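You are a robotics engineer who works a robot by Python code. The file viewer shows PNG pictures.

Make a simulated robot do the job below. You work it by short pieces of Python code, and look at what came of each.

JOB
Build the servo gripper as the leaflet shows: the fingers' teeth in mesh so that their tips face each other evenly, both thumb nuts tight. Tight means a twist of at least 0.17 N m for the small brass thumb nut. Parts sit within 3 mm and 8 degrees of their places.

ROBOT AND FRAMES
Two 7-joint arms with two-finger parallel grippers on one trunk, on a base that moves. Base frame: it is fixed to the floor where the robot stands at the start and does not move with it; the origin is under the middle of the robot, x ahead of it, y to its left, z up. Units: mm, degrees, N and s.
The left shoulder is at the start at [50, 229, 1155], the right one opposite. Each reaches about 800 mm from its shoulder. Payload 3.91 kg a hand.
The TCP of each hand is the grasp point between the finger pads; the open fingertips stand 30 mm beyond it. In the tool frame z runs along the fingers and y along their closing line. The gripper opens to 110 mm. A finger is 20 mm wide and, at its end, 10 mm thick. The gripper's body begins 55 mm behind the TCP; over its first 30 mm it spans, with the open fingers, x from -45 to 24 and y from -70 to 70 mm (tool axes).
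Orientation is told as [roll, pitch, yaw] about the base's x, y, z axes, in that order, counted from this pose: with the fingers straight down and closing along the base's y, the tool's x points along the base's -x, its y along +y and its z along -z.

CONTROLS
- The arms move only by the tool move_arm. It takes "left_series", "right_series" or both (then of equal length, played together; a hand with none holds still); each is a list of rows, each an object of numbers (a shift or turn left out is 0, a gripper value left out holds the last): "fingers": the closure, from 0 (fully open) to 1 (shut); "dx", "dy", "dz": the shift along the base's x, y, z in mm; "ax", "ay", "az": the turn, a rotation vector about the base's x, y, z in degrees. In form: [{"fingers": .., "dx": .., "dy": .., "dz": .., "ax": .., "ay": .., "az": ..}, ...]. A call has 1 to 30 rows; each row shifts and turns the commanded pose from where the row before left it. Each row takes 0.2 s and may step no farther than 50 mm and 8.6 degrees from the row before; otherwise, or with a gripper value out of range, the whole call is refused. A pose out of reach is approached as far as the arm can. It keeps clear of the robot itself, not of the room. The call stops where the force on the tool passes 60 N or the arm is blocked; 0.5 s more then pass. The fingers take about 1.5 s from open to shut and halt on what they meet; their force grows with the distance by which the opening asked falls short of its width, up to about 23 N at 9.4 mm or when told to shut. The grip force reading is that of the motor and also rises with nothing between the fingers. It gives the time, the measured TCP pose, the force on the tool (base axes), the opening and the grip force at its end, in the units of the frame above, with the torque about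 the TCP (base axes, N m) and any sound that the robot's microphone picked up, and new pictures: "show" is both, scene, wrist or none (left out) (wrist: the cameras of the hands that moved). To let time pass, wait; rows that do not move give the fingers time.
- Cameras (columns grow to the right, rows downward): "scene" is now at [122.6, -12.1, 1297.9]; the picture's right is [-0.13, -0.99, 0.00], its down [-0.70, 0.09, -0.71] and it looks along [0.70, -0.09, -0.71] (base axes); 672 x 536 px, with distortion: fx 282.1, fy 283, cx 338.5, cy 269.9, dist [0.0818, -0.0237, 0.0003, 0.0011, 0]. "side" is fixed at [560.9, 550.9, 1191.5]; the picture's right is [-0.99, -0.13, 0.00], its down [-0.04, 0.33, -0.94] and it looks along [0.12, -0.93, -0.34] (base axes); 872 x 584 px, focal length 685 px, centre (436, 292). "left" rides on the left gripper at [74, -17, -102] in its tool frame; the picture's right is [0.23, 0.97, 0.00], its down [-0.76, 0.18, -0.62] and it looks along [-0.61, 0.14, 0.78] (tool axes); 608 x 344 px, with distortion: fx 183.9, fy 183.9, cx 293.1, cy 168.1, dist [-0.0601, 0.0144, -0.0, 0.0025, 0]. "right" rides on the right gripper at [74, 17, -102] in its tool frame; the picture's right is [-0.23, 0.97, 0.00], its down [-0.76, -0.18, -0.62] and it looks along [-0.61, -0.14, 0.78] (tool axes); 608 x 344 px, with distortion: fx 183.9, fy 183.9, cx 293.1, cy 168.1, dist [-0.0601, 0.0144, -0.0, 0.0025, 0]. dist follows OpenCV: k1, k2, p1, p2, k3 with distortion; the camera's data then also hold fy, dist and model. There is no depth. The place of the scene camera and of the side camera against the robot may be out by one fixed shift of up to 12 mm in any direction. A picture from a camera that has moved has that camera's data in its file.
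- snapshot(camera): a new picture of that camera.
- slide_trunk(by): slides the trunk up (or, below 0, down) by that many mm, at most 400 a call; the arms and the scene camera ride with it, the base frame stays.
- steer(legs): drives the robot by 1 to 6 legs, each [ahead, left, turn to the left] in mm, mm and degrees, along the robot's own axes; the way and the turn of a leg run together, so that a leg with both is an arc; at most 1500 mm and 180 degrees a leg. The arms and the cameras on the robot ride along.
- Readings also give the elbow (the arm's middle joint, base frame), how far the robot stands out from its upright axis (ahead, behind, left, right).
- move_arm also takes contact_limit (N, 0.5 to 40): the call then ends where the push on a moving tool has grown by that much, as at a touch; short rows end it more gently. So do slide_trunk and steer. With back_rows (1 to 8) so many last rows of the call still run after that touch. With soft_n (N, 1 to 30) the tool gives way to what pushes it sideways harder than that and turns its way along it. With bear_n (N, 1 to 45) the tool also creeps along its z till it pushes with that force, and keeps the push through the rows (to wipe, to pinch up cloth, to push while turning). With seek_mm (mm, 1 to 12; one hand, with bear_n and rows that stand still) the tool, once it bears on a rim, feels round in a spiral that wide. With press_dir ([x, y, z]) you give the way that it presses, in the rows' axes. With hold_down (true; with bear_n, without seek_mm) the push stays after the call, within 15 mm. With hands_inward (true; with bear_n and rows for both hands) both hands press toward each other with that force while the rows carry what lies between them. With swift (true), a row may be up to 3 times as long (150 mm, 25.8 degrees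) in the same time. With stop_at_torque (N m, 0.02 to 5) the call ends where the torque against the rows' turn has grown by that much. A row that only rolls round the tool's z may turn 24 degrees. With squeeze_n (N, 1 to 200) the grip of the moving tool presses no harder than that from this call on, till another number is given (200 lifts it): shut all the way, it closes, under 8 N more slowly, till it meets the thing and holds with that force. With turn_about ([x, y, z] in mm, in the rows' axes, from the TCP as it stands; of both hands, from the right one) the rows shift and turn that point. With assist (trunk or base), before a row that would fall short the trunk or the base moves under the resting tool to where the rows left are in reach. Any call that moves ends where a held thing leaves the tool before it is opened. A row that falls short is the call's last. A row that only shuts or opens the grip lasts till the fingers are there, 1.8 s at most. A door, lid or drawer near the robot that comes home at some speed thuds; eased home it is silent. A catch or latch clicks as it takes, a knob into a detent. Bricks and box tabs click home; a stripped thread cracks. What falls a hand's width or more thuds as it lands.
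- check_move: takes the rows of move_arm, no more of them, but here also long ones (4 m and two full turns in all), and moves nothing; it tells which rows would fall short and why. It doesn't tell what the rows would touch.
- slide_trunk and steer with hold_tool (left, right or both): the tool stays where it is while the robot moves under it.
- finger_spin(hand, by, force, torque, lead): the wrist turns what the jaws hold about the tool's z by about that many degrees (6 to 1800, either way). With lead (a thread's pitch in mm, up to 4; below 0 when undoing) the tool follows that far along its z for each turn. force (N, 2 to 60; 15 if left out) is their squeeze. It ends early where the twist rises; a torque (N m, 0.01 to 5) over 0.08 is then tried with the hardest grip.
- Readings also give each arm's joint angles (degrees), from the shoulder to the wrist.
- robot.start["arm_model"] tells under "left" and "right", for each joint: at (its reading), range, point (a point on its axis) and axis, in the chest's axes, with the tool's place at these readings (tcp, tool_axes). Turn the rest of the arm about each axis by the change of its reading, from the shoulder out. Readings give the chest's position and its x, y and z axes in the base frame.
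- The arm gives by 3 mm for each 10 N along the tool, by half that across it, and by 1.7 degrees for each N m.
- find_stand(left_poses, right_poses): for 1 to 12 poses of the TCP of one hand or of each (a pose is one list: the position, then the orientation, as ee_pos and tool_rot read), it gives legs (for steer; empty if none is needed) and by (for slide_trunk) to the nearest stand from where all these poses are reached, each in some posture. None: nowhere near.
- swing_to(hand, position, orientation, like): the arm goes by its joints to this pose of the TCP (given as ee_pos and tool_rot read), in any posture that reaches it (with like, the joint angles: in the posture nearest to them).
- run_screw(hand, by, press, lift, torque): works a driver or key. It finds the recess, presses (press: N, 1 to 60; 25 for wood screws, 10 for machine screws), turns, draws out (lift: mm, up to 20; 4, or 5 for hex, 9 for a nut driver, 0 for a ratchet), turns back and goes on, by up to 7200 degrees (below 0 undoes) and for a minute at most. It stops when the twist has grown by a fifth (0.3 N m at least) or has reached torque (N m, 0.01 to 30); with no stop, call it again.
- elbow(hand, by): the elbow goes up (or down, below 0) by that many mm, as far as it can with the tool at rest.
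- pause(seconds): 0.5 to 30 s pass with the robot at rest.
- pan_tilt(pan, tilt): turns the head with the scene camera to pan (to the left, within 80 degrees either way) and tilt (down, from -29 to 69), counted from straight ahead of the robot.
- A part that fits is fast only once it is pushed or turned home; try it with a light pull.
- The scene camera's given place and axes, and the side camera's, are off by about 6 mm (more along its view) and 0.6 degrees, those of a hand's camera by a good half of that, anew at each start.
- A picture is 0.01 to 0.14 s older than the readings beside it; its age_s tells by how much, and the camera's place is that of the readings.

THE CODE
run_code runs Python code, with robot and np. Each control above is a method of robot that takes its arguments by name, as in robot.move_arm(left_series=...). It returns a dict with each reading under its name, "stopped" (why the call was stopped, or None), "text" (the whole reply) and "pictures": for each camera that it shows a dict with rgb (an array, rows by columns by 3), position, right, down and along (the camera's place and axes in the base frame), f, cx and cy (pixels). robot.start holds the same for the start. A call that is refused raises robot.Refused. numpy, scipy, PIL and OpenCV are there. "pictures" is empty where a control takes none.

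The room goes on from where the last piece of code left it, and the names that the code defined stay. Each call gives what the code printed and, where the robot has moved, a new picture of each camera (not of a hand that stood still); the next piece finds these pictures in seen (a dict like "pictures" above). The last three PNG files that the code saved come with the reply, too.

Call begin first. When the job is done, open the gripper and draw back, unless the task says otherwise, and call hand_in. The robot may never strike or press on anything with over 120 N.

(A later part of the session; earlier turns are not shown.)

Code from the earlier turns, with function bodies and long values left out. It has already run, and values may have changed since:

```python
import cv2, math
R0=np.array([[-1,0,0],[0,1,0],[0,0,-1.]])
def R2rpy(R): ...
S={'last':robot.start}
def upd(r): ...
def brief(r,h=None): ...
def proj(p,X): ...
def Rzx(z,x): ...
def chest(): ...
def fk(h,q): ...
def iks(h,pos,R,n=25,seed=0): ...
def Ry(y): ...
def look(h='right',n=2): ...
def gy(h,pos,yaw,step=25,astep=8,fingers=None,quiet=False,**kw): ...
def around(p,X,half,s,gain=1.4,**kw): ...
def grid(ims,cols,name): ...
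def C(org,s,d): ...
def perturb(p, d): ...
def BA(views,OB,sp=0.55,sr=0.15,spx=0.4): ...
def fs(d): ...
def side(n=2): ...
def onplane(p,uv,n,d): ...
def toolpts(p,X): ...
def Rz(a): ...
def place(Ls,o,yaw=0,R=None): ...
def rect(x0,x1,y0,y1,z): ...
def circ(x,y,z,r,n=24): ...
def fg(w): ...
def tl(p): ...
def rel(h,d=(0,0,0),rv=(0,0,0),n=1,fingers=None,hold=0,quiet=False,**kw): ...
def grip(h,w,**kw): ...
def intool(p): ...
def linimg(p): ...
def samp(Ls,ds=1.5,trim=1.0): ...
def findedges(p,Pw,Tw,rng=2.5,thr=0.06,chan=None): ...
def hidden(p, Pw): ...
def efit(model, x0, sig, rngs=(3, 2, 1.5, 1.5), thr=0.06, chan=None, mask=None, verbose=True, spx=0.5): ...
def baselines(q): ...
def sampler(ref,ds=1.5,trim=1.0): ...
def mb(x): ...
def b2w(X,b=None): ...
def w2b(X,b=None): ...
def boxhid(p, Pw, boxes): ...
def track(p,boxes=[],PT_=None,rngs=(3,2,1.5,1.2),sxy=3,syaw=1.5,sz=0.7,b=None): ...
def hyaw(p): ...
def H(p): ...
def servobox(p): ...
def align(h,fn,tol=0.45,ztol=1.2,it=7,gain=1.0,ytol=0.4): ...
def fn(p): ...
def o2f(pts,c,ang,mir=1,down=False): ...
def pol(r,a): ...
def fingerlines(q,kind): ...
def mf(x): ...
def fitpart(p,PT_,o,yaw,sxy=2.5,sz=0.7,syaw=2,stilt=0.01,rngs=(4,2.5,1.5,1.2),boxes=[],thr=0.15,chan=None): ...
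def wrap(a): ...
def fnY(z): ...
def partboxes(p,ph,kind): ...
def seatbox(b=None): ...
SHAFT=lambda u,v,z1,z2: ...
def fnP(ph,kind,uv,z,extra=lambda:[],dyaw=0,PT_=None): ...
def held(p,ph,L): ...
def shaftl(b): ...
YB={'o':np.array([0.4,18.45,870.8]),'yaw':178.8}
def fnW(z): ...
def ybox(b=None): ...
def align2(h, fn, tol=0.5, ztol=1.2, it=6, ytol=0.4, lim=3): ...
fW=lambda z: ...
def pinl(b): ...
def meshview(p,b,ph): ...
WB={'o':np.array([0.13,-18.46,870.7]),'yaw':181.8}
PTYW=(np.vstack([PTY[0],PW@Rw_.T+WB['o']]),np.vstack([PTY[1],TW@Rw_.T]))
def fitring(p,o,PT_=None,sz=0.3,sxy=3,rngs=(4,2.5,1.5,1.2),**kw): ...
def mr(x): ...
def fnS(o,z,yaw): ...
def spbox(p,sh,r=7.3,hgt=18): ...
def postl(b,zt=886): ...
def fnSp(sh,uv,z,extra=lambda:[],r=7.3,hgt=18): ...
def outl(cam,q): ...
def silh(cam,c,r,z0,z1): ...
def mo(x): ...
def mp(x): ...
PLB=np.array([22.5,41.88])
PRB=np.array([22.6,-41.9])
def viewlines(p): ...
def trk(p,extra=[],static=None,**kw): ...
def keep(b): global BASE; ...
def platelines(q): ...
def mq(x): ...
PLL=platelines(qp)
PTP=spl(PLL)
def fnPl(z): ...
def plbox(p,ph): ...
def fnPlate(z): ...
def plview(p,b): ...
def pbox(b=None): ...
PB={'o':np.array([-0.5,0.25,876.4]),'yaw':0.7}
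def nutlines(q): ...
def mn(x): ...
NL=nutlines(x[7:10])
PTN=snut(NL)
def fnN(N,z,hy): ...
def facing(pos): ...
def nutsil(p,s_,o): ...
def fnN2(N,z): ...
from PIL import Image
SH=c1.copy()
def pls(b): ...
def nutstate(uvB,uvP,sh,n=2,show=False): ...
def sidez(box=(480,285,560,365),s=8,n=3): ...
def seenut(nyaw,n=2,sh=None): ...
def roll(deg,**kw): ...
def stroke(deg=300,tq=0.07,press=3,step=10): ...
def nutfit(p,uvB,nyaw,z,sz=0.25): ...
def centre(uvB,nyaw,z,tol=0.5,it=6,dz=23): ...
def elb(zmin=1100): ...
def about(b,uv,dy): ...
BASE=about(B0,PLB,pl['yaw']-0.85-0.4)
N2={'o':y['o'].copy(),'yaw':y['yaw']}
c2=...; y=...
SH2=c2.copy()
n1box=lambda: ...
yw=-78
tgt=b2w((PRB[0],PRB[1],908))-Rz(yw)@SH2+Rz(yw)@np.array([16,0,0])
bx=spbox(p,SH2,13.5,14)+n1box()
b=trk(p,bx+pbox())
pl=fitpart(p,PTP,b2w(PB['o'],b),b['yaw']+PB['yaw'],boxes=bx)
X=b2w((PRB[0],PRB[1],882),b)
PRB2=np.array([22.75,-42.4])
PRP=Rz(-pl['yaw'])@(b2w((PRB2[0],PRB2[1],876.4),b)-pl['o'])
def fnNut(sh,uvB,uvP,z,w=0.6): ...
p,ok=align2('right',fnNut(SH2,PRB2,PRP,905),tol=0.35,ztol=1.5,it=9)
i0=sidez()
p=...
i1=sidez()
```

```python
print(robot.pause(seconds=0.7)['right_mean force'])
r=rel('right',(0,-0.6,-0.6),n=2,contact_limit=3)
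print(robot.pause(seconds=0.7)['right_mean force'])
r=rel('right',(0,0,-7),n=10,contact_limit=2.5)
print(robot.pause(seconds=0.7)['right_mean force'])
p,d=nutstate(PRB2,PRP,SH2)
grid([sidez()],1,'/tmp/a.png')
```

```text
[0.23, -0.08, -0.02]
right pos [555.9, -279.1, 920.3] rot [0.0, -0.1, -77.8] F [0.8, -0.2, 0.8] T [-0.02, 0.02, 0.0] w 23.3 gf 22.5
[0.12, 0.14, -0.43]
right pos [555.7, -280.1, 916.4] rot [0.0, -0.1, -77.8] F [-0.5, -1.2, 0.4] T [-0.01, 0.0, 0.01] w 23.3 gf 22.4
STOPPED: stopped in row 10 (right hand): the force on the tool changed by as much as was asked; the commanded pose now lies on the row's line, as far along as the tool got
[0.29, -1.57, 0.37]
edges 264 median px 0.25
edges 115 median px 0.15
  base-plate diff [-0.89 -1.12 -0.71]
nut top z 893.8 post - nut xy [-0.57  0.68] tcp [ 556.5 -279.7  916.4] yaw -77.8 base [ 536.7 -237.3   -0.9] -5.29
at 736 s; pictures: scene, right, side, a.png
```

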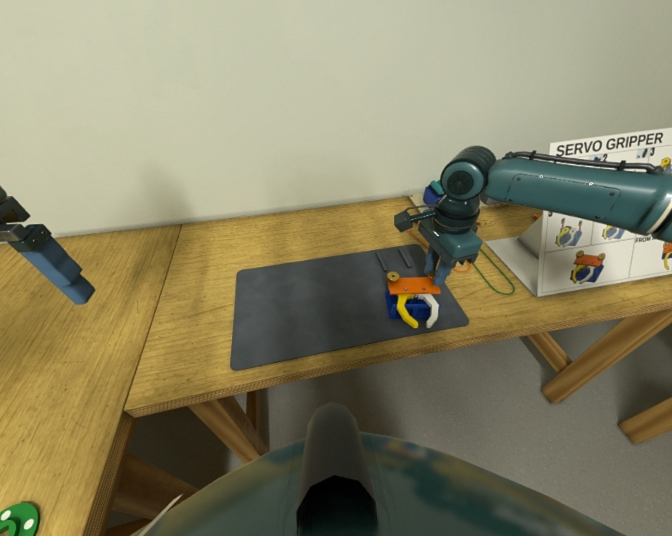

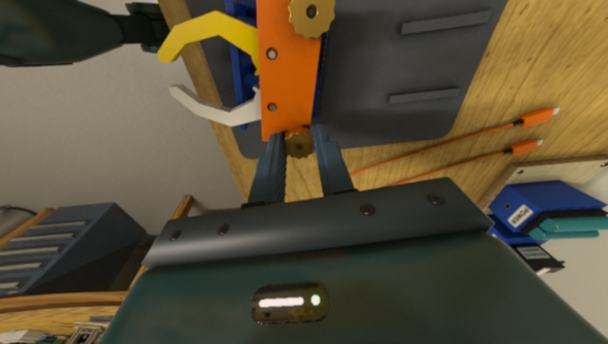

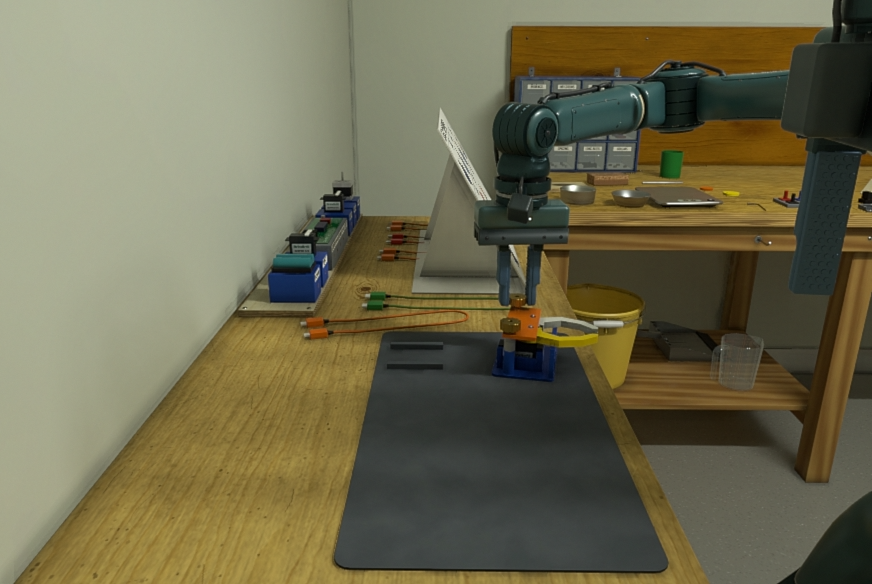

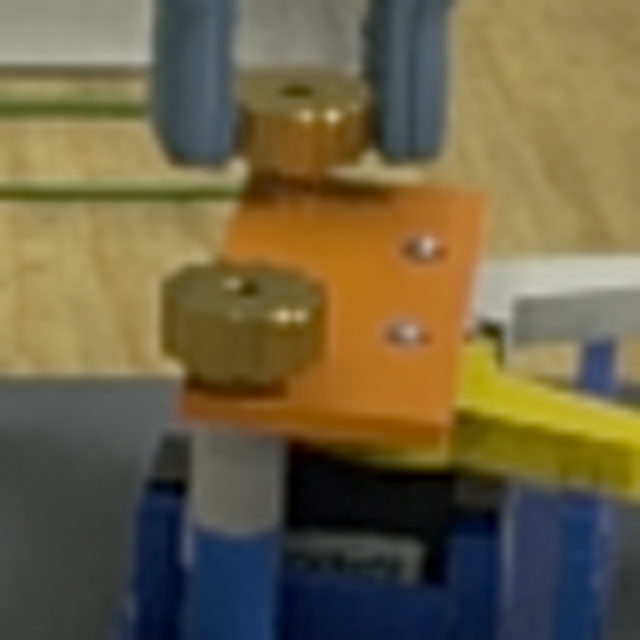

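```python
r=upd(robot.move_arm(right_series=[dict(dy=-0.4)]+[{}]*5,bear_n=3));brief(r,'right')
p,d=nutstate(PRB2,PRP,SH2)
r=upd(robot.move_arm(right_series=[dict(az=-3.0)]*6,bear_n=3,stop_at_torque=0.08));brief(r,'right')
print([l for l in r['text'].split('\n') if 'allow' in l or 'sound' in l or 'heard' in l])
p,d=nutstate(PRB2,PRP,SH2)
ny2=hyaw(p)-105
grip('right',34)
rel('right',(0,0,1.0),(0,0,18),n=2,quiet=True)
keep(S['b']);S['xb']=n1box()
p=look('right',3);y=nutfit(p,PRB2,ny2,893.8,sz=1.0);print('>>',y['ih'].round(2),y['ib'].round(2),round(y['yaw'],1),S['b'])
grid([sidez(),around(p,y['o'],32,10,lines=place(NL,y['o'],y['yaw']))],2,'/tmp/a.png')
```

```text
right pos [556.0, -279.1, 916.0] rot [0.0, -0.1, -77.8] F [-0.1, -1.2, 2.1] T [-0.02, -0.03, 0.01] w 23.3 gf 22.3
edges 263 median px 0.25
edges 115 median px 0.15
  base-plate diff [-0.82 -1.01 -0.72]
nut top z 893.71 post - nut xy [-0.54  0.75] tcp [ 556.5 -279.7  916.4] yaw -77.8 base [ 536.7 -237.1   -0.8] -5.18
right pos [556.1, -279.2, 915.9] rot [0.3, 0.2, -95.9] F [-0.5, -0.2, 3.3] T [0.0, 0.03, 0.05] w 23.3 gf 22.0
["right joints allow a turn about the tool's z of: [30.0, -310.0]"]
edges 78 median px 0.19
edges 123 median px 0.14
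  base-plate diff [-0.17 -0.87 -0.34]
nut top z 893.25 post - nut xy [0.06 0.88] tcp [ 555.9 -280.   916.3] yaw -96.0 base [ 5.362e+02 -2.372e+02 -3.000e-01] -4.68
right pos [555.3, -278.4, 915.0] rot [0.2, 0.2, -96.0] F [-1.5, 0.2, 0.0] T [0.0, 0.03, 0.02] w 34.4 gf 0.0
edges 62 median px 0.12
edges 47 median px 0.16
>> [  1.22  -0.26 -22.22] [ 22.7  -42.85 893.83] -201.0 {'o': array([ 5.35692616e+02, -2.35897437e+02, -1.67032759e-01]), 'yaw': np.float64(-4.804243518905674)}
at 742 s; pictures: scene, right, side, a.png
```

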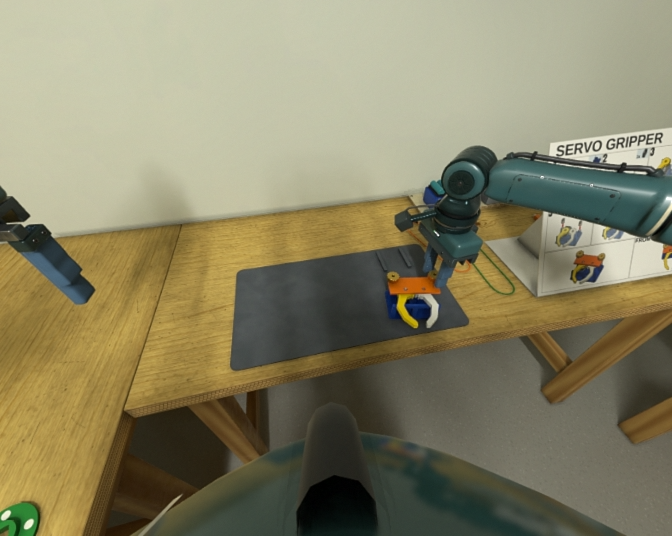

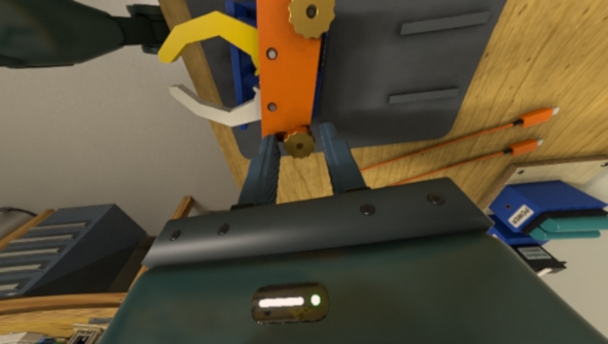

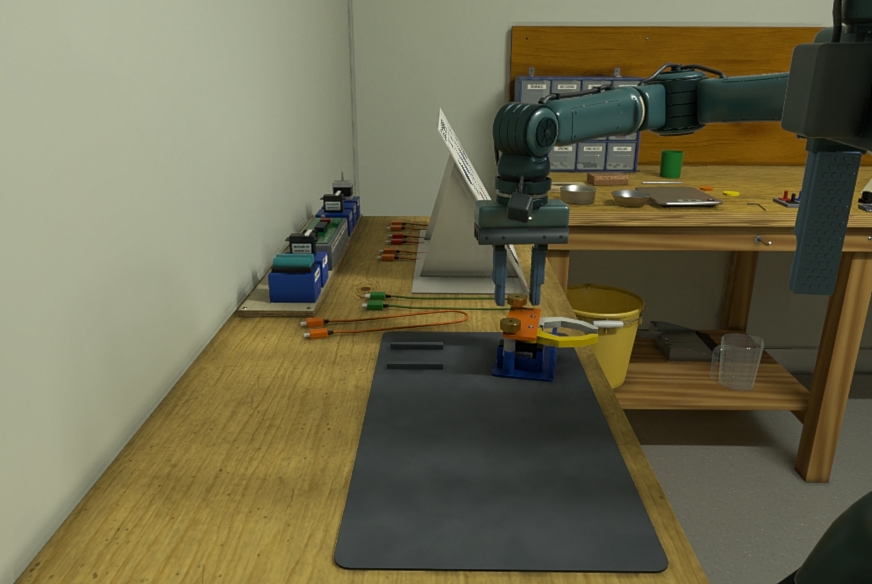

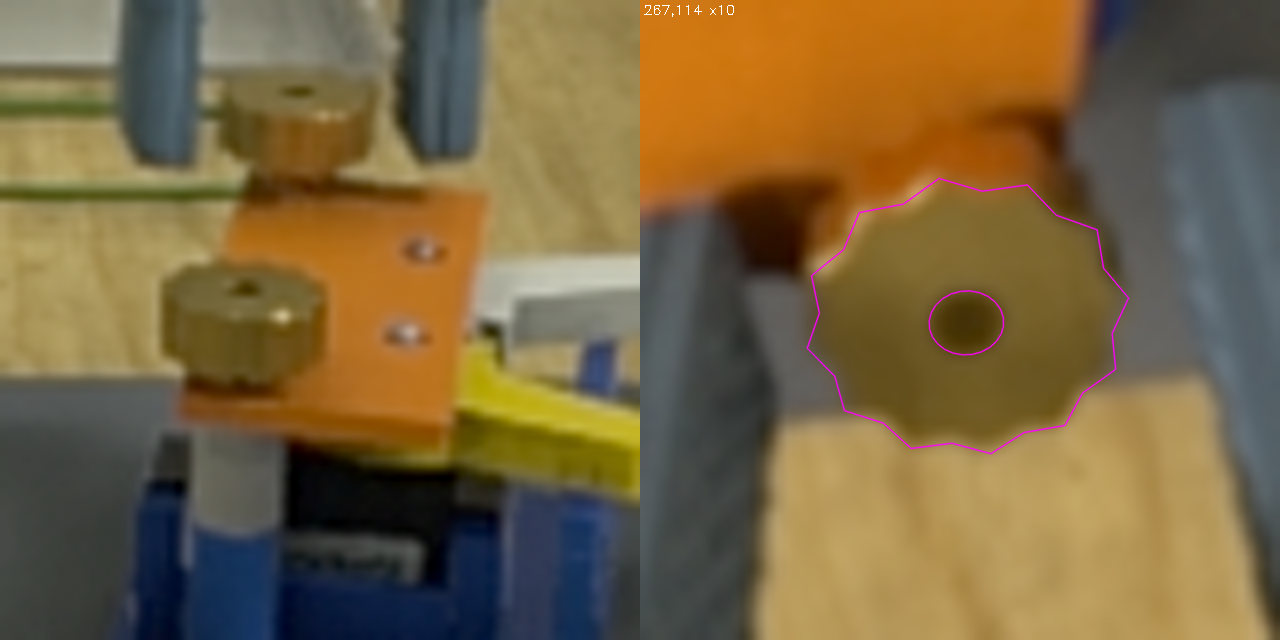

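```python
print(YB,WB)
b=S['b']
Pw=b2w(PTYW[0],b)
im=around(p,b2w((-20,0,870),b),(90,75),7)
u,v=proj(p,b2w((-20,0,870),b))[0];u=int(round(u));v=int(round(v))
for q in proj(p,Pw):
    cv2.circle(im,(int((q[0]-(u-90)+0.5)*7),int((q[1]-(v-75)+0.5)*7)),2,(255,0,255),-1)
grid([im],1,'/tmp/a.png')
```

```text
{'o': array([4.000e-01, 1.845e+01, 8.708e+02]), 'yaw': 178.8} {'o': array([ 1.300e-01, -1.846e+01,  8.707e+02]), 'yaw': 181.8}
at 742 s; pictures: a.png
```

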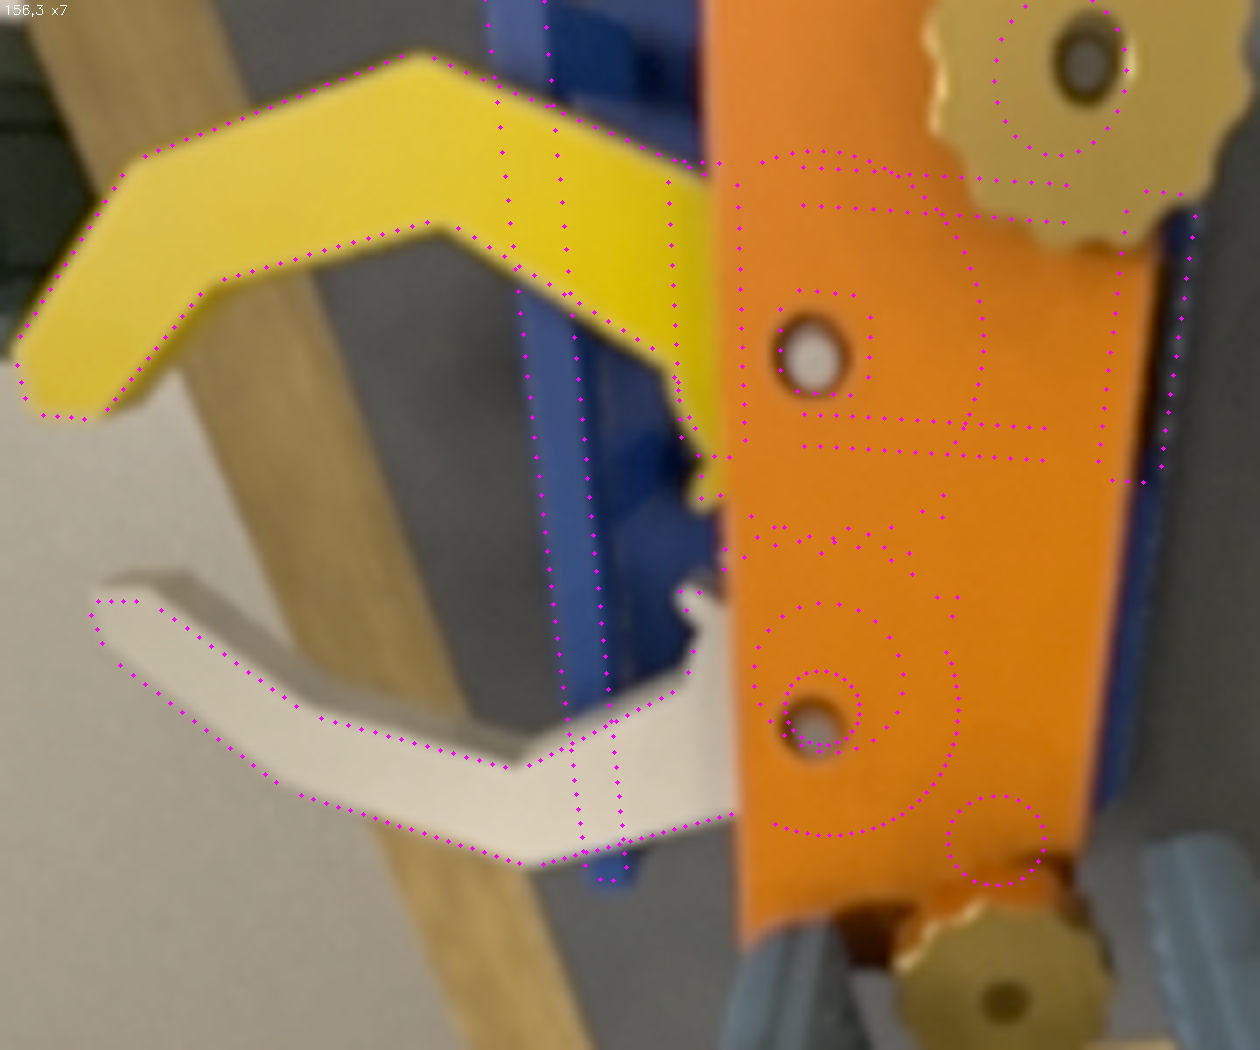

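```python
def ybox(b=None):
    b=b or BASE
    fake={'tcp':np.zeros(3),'R':R0};return partboxes(fake,{'o':b2w(YB['o']-[0,0,2.0],b),'R':Rz(b['yaw']+YB['yaw'])},'y')
def wbox(b=None):
    b=b or BASE
    fake={'tcp':np.zeros(3),'R':R0};return partboxes(fake,{'o':b2w(WB['o']-[0,0,2.0],b),'R':Rz(b['yaw']+WB['yaw'])},'w')
PRN=np.array([22.7,-42.7]);ny2=9.0;NZ2=893.8
p,ok=centre(PRN,ny2,NZ2,tol=0.6)
roll(204-hyaw(p))
r,y0=stroke(press=7)
grip('right',34)
rel('right',(0,0,2.5),(0,0,18),n=3,quiet=True)
NZ2-=0.66
p=look('right',3);y=nutfit(p,PRN,ny2,NZ2,sz=1.5);print('>>',y['ih'].round(2),y['ib'].round(2),round(y['yaw'],1),S['b']);keep(S['b'])
grid([sidez(),around(p,y['o'],32,10,lines=place(NL,y['o'],y['yaw']))],2,'/tmp/a.png')
```

```text
edges 258 median px 0.24
edges 47 median px 0.12
0 need [ 0.04 -0.56 -0.5   0.  ] tcp [ 554.7 -279.4  915.9]
right pos [554.6, -279.2, 915.9] rot [0.0, -0.1, -155.7] F [1.0, -0.6, 1.1] T [0.02, -0.02, 0.0] w 23.7 gf 6.8
right pos [554.6, -279.2, 915.9] rot [0.0, -0.1, -155.7] F [-0.7, -0.4, -0.6] T [-0.04, 0.01, 0.0] w 23.1 gf 22.3
right pos [555.9, -279.2, 914.4] rot [0.1, 0.0, -95.9] F [-1.5, -1.6, 6.0] T [-0.01, 0.03, 0.03] w 23.1 gf 22.4
right pos [555.8, -279.2, 914.4] rot [0.1, 0.0, -95.9] F [0.4, -0.5, 0.7] T [0.0, -0.03, 0.0] w 34.0 gf 0.1
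edges 251 median px 0.2
edges 45 median px 0.2
>> [  1.66   1.03 -21.06] [ 24.08 -42.29 893.17] 10.6 {'o': array([ 535.76585717, -235.92023102,   -0.59037154]), 'yaw': np.float64(-5.9966902883500195)}
at 756 s; pictures: scene, right, side, a.png
```

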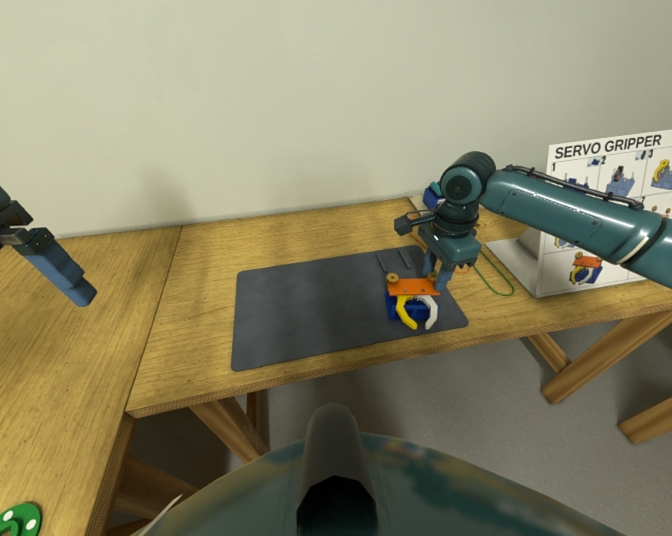

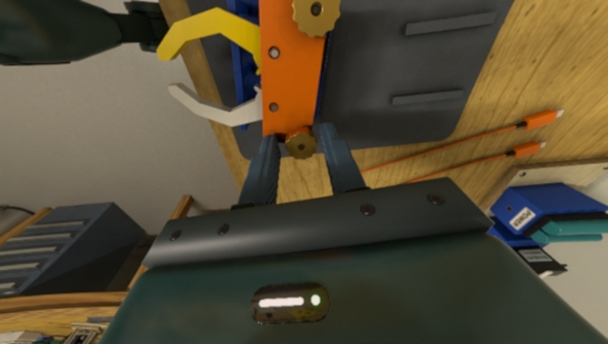

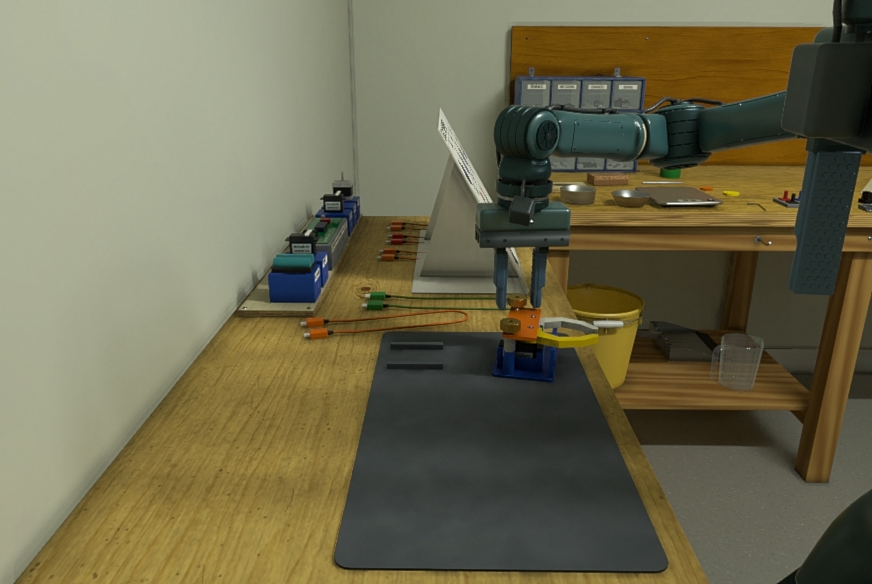

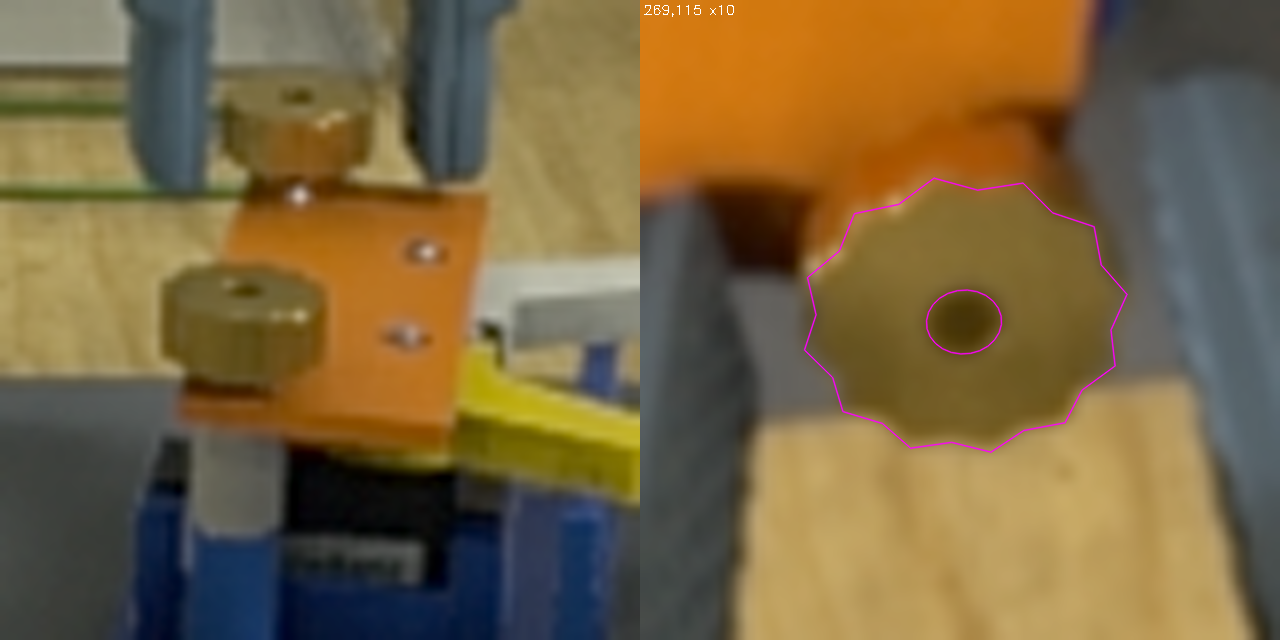

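```python
rel('right',(0,0,60),n=8,contact_limit=4)
elb(1120)
def LP(th,b=None,u=-20,z=842):
    b=b or BASE;ps=np.radians(b['yaw']);t=np.radians(th)
    zt=np.array([np.cos(ps)*np.cos(t),np.sin(ps)*np.cos(t),-np.sin(t)])
    tip=b2w((u,0,z),b);return tip-30*zt,Rzx(zt,np.array([0,0,1.0]))
for th in (0,10,20):
    P_,R_=LP(th);print(th,P_,R2rpy(R_))
    rp=[list(b2w((22.5,s*42,914)))+[0,0,yw] for s in (1,-1) for yw in (-90,90)]
    P2,_=LP(th,u=-110)
    r=robot.find_stand(left_poses=[[float(v) for v in list(P_)+list(R2rpy(R_))],[float(v) for v in list(P2)+list(R2rpy(R_))]],right_poses=[[float(v) for v in q] for q in rp])
    print(r['text'])
print(robot.start['arm_model']['left'])
```

```text
right pos [553.9, -279.8, 973.5] rot [0.0, -0.1, -77.6] F [-0.3, 0.3, 0.0] T [0.0, 0.01, 0.02] w 34.0 gf 0.0
elbow [342.4, -483.1, 1100.9] -> [341.5, -491.0, 1150.6] None [555.5, -279.5, 972.4]
solution.py:74: UserWarning: Gimbal lock detected. Setting third angle to zero since it is not possible to uniquely determine all angles.
0 [ 486.03946058 -230.69668031  842.        ] [-174.00330971   90.            0.        ]
legs: []
by: -100.0
10 [ 486.49273399 -230.74429479  847.20944533] [-1.27222187e-14  8.00000000e+01  1.74003310e+02]
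legs: []
by: -100.0
20 [ 487.83878177 -230.8856915   852.2606043 ] [  0.          70.         174.00330971]
legs: []
by: -100.0
{'at': [99.26, 25.82, -80.75, 94.46, -80.48, 102.45, -109.64], 'range': [[-66.0, 170.0], [-23.0, 147.0], [-147.0, 147.0], [2.0, 144.0], [-164.0, 164.0], [-115.0, 115.0], [-172.0, 172.0]], 'point': [[50.0, 164.6, 0.0], [50.0, 229.0, 0.0], [132.6, 269.5, 13.5], [333.4, 346.2, 49.4], [383.2, 265.3, 73.4], [450.2, 77.7, 117.4], [450.2, 77.7, 62.4]], 'axis': [[0.0, -1.0, 0.0], [-0.1608, 0.0, 0.987], [-0.8885, -0.4355, -0.1448], [0.2278, -0.1447, -0.9629], [-0.3282, 0.9196, -0.2158], [0.9418, 0.3362, 0.0006], [-0.0006, 0.0, 1.0]], 'slides': [False, False, False, False, False, False, False], 'tcp': [450.3, 77.7, -72.6], 'tool_axes': [[-1.0, -0.0001, -0.0006], [-0.0001, 1.0, 0.0], [0.0006, 0.0, -1.0]]}
at 761 s; pictures: scene, right, side
```

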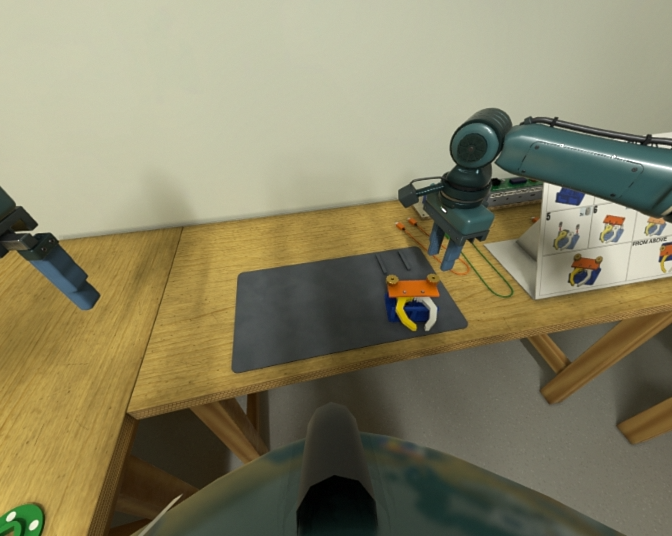

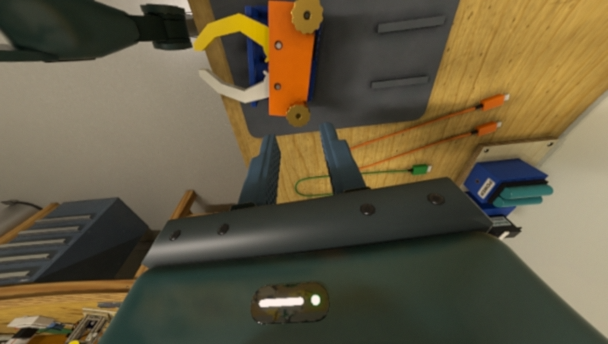

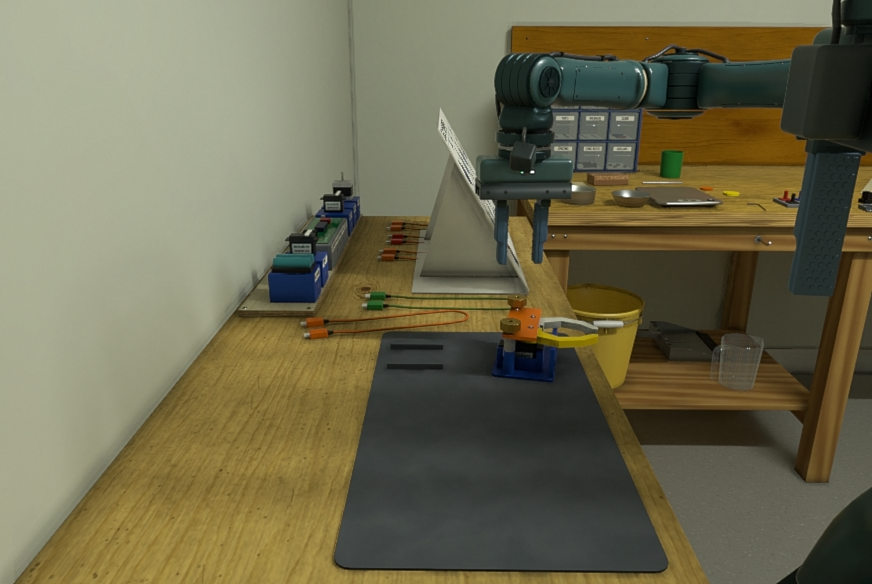

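```python
import warnings;warnings.filterwarnings('ignore')
print(chest())
np.set_printoptions(suppress=True)
for sh in ((0,0,0),(0,0,-100),(-40,-100,-60),(-60,-150,-60),(-60,-150,0)):
    sh=np.array(sh,float);print('== shift',sh)
    for th in (12,):
        for u in (-20,-110):
            P_,R_=LP(th,u=u)
            for q in iks('left',P_-sh,R_,n=10):
                pts=fk('left',q)[2];print(' L',u,q.round(0),'elbow',(pts[3]+sh).round(0),'wrist',(pts[5]+sh).round(0))
    for s in (1,-1):
        for q in iks('right',b2w((22.5,s*42,914))-sh,Ry(60),n=8):
            if q[4]>0: print(' R',s,q.round(0),'elbow',(fk('right',q)[2][3]+sh).round(0))
r=upd(robot.pause(seconds=0.5));print(r['text'])
```

```text
(array([  61.6,  -56.1, 1166. ]), array([[ 1.0e+00,  3.4e-03,  3.0e-04],
       [-3.4e-03,  1.0e+00,  0.0e+00],
       [-3.0e-04,  0.0e+00,  1.0e+00]]))
== shift [0. 0. 0.]
 L -20 [ 28. -13. -83.  74. -51. -77. -93.] elbow [254.  85. 904.] wrist [ 302. -211.  888.]
 L -20 [  12.  -17.  -65.   74.  -70.  -62. -102.] elbow [180.  64. 883.] wrist [ 302. -211.  888.]
 L -20 [  9. -18. -62.  74. 107.  60.  77.] elbow [168.  58. 883.] wrist [ 302. -211.  888.]
 L -110 [ 12. -11. -82.  85. -66. -79. -99.] elbow [175.  96. 872.] wrist [ 212. -202.  888.]
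== shift [   0.    0. -100.]
 L -20 [  38.  -13.  -83.   89.  -40.  -88. -104.] elbow [297.  84. 833.] wrist [ 302. -211.  888.]
 L -20 [  21.  -17.  -69.   89.  -56.  -76. -116.] elbow [223.  64. 797.] wrist [ 302. -211.  888.]
 L -20 [ 20. -17. -69.  89. 124.  75.  64.] elbow [220.  63. 796.] wrist [ 302. -211.  888.]
 L -110 [   2.  -17.  -73.   99.  -72.  -74. -121.] elbow [127.  63. 776.] wrist [ 212. -202.  888.]
 L -110 [  0. -18. -72.  99. 107.  73.  58.] elbow [119.  61. 776.] wrist [ 212. -202.  888.]
== shift [ -40. -100.  -60.]
 L -20 [ 55.   6. -98.  99. -25. -90. -85.] elbow [324.  86. 924.] wrist [ 302. -211.  888.]
 L -20 [  24.    2.  -67.   99.  -47.  -71. -111.] elbow [205.  66. 825.] wrist [ 302. -211.  888.]
 L -20 [  4. -10. -48.  99. 120.  52.  53.] elbow [108.   3. 805.] wrist [ 302. -211.  888.]
 L -110 [  77.   -8. -126.  111.    1. -113.  -55.] elbow [ 367.   15. 1027.] wrist [ 212. -202.  888.]
 L -110 [ -14.  -10.  -52.  111.  -72.  -49. -129.] elbow [ 10.   6. 809.] wrist [ 212. -202.  888.]
 L -110 [  10.    4.  -71.  111.  -59.  -75. -115.] elbow [134.  75. 802.] wrist [ 212. -202.  888.]
 L -110 [-13.  -9. -52. 111. 108.  50.  52.] elbow [ 14.   9. 808.] wrist [ 212. -202.  888.]
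== shift [ -60. -150.  -60.]
 L -20 [  72.   11. -114.  104.  -12.  -91.  -68.] elbow [ 342.   64. 1002.] wrist [ 302. -211.  888.]
 L -20 [  26.   11.  -66.  104.  -42.  -69. -110.] elbow [195.  64. 833.] wrist [ 302. -211.  888.]
 L -20 [  2.  -8. -39. 104. 128.  45.  44.] elbow [ 76. -33. 801.] wrist [ 302. -211.  888.]
 L -110 [  54.   15. -106.  117.  -30. -102.  -83.] elbow [295.  85. 922.] wrist [ 212. -202.  888.]
 L -110 [  11.   13.  -67.  117.  -54.  -73. -115.] elbow [120.  73. 807.] wrist [ 212. -202.  888.]
 L -110 [-12.  -2. -47. 117. 118.  49.  48.] elbow [  3.  -5. 801.] wrist [ 212. -202.  888.]
== shift [ -60. -150.    0.]
 L -20 [  20.   10.  -64.   95.  -51.  -61. -103.] elbow [166.  56. 879.] wrist [ 302. -211.  888.]
 L -20 [  -6.  -15.  -30.   95.  -64.  -29. -130.] elbow [ 39. -66. 869.] wrist [ 302. -211.  888.]
 L -20 [  0.  -7. -39.  95. 118.  38.  58.] elbow [ 68. -25. 859.] wrist [ 302. -211.  888.]
 L -110 [   9.   14.  -68.  108.  -60.  -67. -104.] elbow [106.  78. 865.] wrist [ 212. -202.  888.]
 L -110 [ -19.   -7.  -39.  108.  -74.  -34. -122.] elbow [-32. -28. 872.] wrist [ 212. -202.  888.]
 L -110 [-18.  -6. -40. 108. 107.  36.  59.] elbow [-26. -20. 869.] wrist [ 212. -202.  888.]
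clock: 761.3
left_ee_pos: [399.5, 250.9, 1102.7]
left_tool_rot: [0.0, 0.0, -0.3]
left_contact_force: [0.2, 0.3, -0.5]
left_mean force: [0.15, -0.01, -0.01]
left_ft_torque: [0.04, 0.02, 0.0]
left_grip_width: 109.9
left_grip_force: 0.0
left_joint angles: [101.6, 74.0, -76.5, 123.6, -73.1, 108.4, -127.3]
left_elbow: [214.5, 463.2, 1191.9]
right_ee_pos: [555.2, -279.5, 973.3]
right_tool_rot: [0.1, 0.0, -77.6]
right_contact_force: [1.1, 0.7, 0.4]
right_mean force: [0.23, -0.36, 0.36]
right_ft_torque: [-0.01, -0.05, 0.0]
right_grip_width: 34.0
right_grip_force: 0.1
right_joint angles: [85.1, 45.0, -83.8, 94.3, 86.6, -93.0, 126.5]
right_elbow: [341.5, -491.0, 1150.6]
trunk travel left (down, up): [-387.0, 116.0]
robot x, y, heading: [62.8, -56.8, -0.1]
stands out: [554.0, 295.0, 587.0, 499.0]
chest position: [61.3, -56.1, 1165.9]
chest axes: [[1.0, -0.0034, 0.0], [0.0034, 1.0, 0.0], [0.0, 0.0, 1.0]]
head pan, tilt: [-5.0, 45.0]
at 761 s; pictures: scene, side
```

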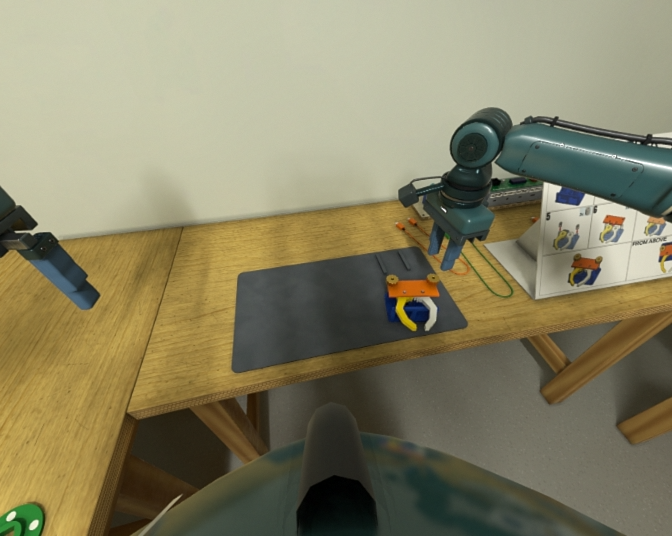

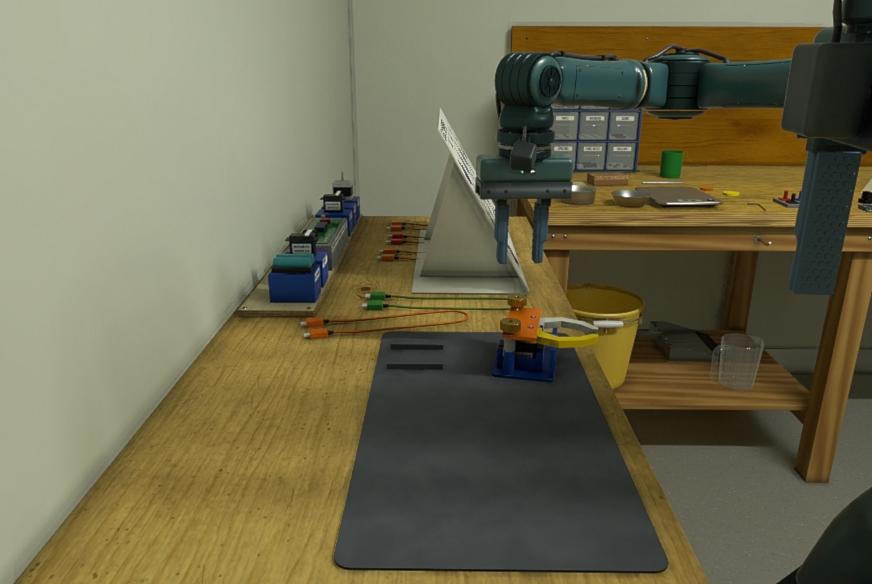

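```python
r=upd(robot.pan_tilt(pan=-80,tilt=65));a=r['pictures']['scene']
r=upd(robot.pan_tilt(pan=60,tilt=60));b_=r['pictures']['scene']
r=upd(robot.pan_tilt(pan=-5,tilt=45))
grid([a['rgb'],b_['rgb']],2,'/tmp/a.png')
print(a['position'],a['along'],a['right'],a['down'])
print(b_['position'],b_['along'],b_['right'],b_['down'])
def ray2z(p,uv,z):
    d=np.array(p['along'])+np.array(p['right'])*(uv[0]-p['cx'])/p['f']+np.array(p['down'])*(uv[1]-p['cy'])/p['f']
    return np.array(p['position'])+d*(z-p['position'][2])/d[2]
s=r['pictures']['scene']
for uv in ((128,416),(235,397),(400,365),(560,333),(100,500)): print(uv,ray2z(s,uv,820).round(0))
```

```text
[ 102.  -124.1 1280.9] [ 0.0726 -0.417  -0.906 ] [-0.9852 -0.1714  0.    ] [-0.1553  0.8926 -0.4233]
[ 128.3    8.7 1287.2] [ 0.2518  0.4336 -0.8652] [ 0.8648 -0.5021  0.    ] [-0.4345 -0.7482 -0.5014]
(128, 416) [370. 260. 820.]
(235, 397) [385.  93. 820.]
(400, 365) [ 416. -199.  820.]
(560, 333) [ 454. -536.  820.]
(100, 500) [263. 251. 820.]
at 768 s; pictures: scene, side, a.png
```

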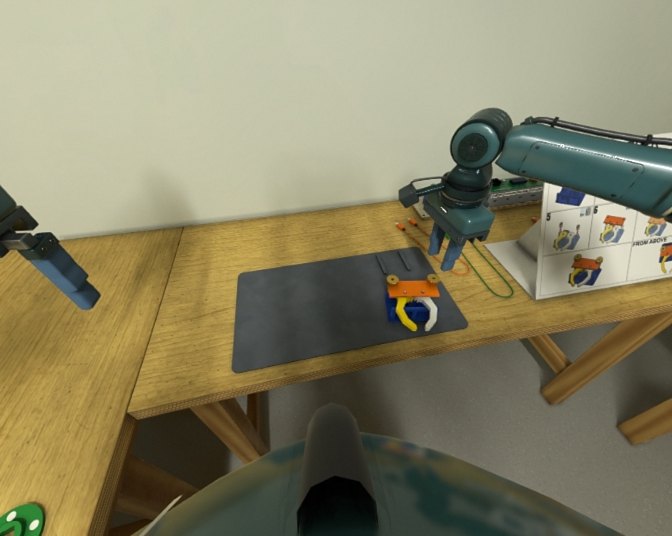

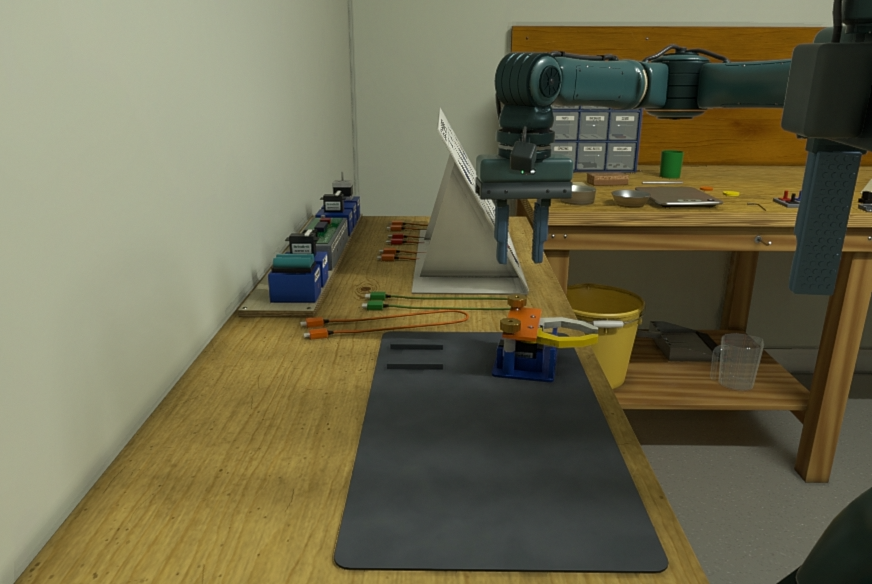

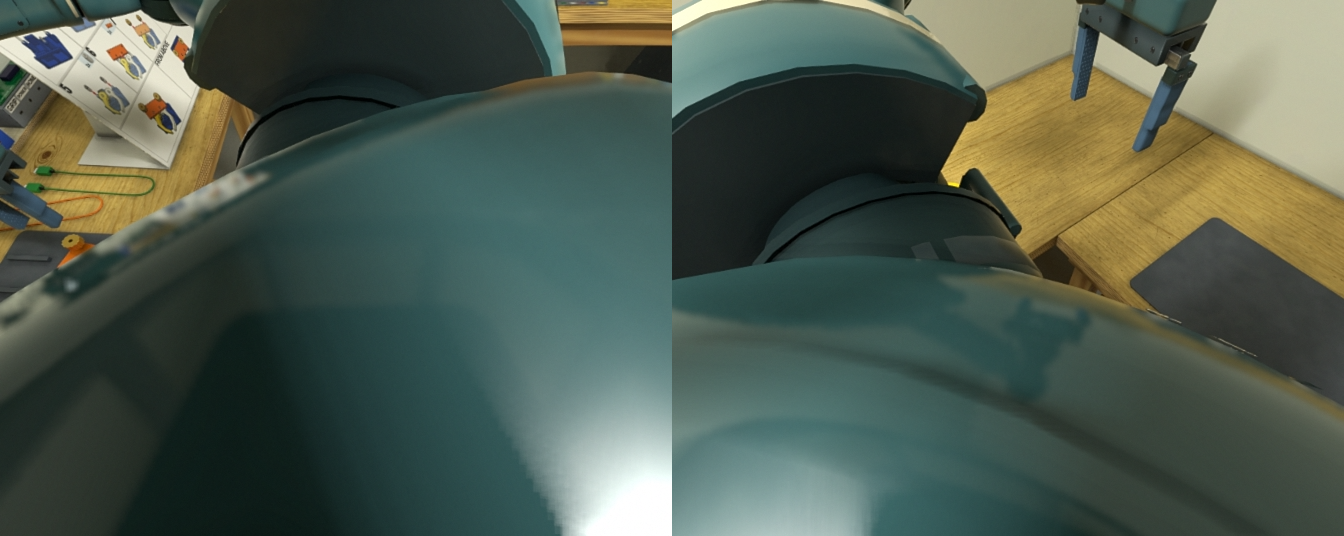

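```python
p=look('right',3)
def orth(p,x0,x1,y0,y1,z,s,gs=50):
    xs=np.arange(x1,x0,-1/s);ys=np.arange(y1,y0,-1/s)
    X,Y=np.meshgrid(xs,ys,indexing='ij');Pw=np.stack([X.ravel(),Y.ravel(),np.full(X.size,z)],1)
    q=proj(p,Pw).astype(np.float32)
    dz=(Pw-np.array(p['position']))@np.array(p['along']);dn=np.linalg.norm(Pw-np.array(p['position']),axis=1)
    q[dz<0.4*dn]=-100
    im=cv2.remap(p['rgb'],q[:,0].reshape(X.shape),q[:,1].reshape(X.shape),cv2.INTER_CUBIC)
    im=np.ascontiguousarray(np.clip(255*(im/255.)**(1/1.3),0,255).astype(np.uint8))
    for x in range(int(np.ceil(x0/gs))*gs,int(x1),gs):
        r_=int((x1-x)*s);cv2.line(im,(0,r_),(12,r_),(255,0,255),1);cv2.putText(im,str(x),(14,r_+4),cv2.FONT_HERSHEY_SIMPLEX,0.4,(255,0,255),1)
    for y in range(int(np.ceil(y0/gs))*gs,int(y1),gs):
        c_=int((y1-y)*s);cv2.line(im,(c_,0),(c_,12),(255,0,255),1);cv2.putText(im,str(y),(c_-12,24),cv2.FONT_HERSHEY_SIMPLEX,0.4,(255,0,255),1)
    return im
Image.fromarray(orth(p,380,640,-400,-100,819,3,20)).save('/tmp/a.png')
Image.fromarray(orth(p,-700,700,-1400,200,0,0.55,200)).save('/tmp/b.png')
```

```text
at 768 s; pictures: scene, side, a.png, b.png
```

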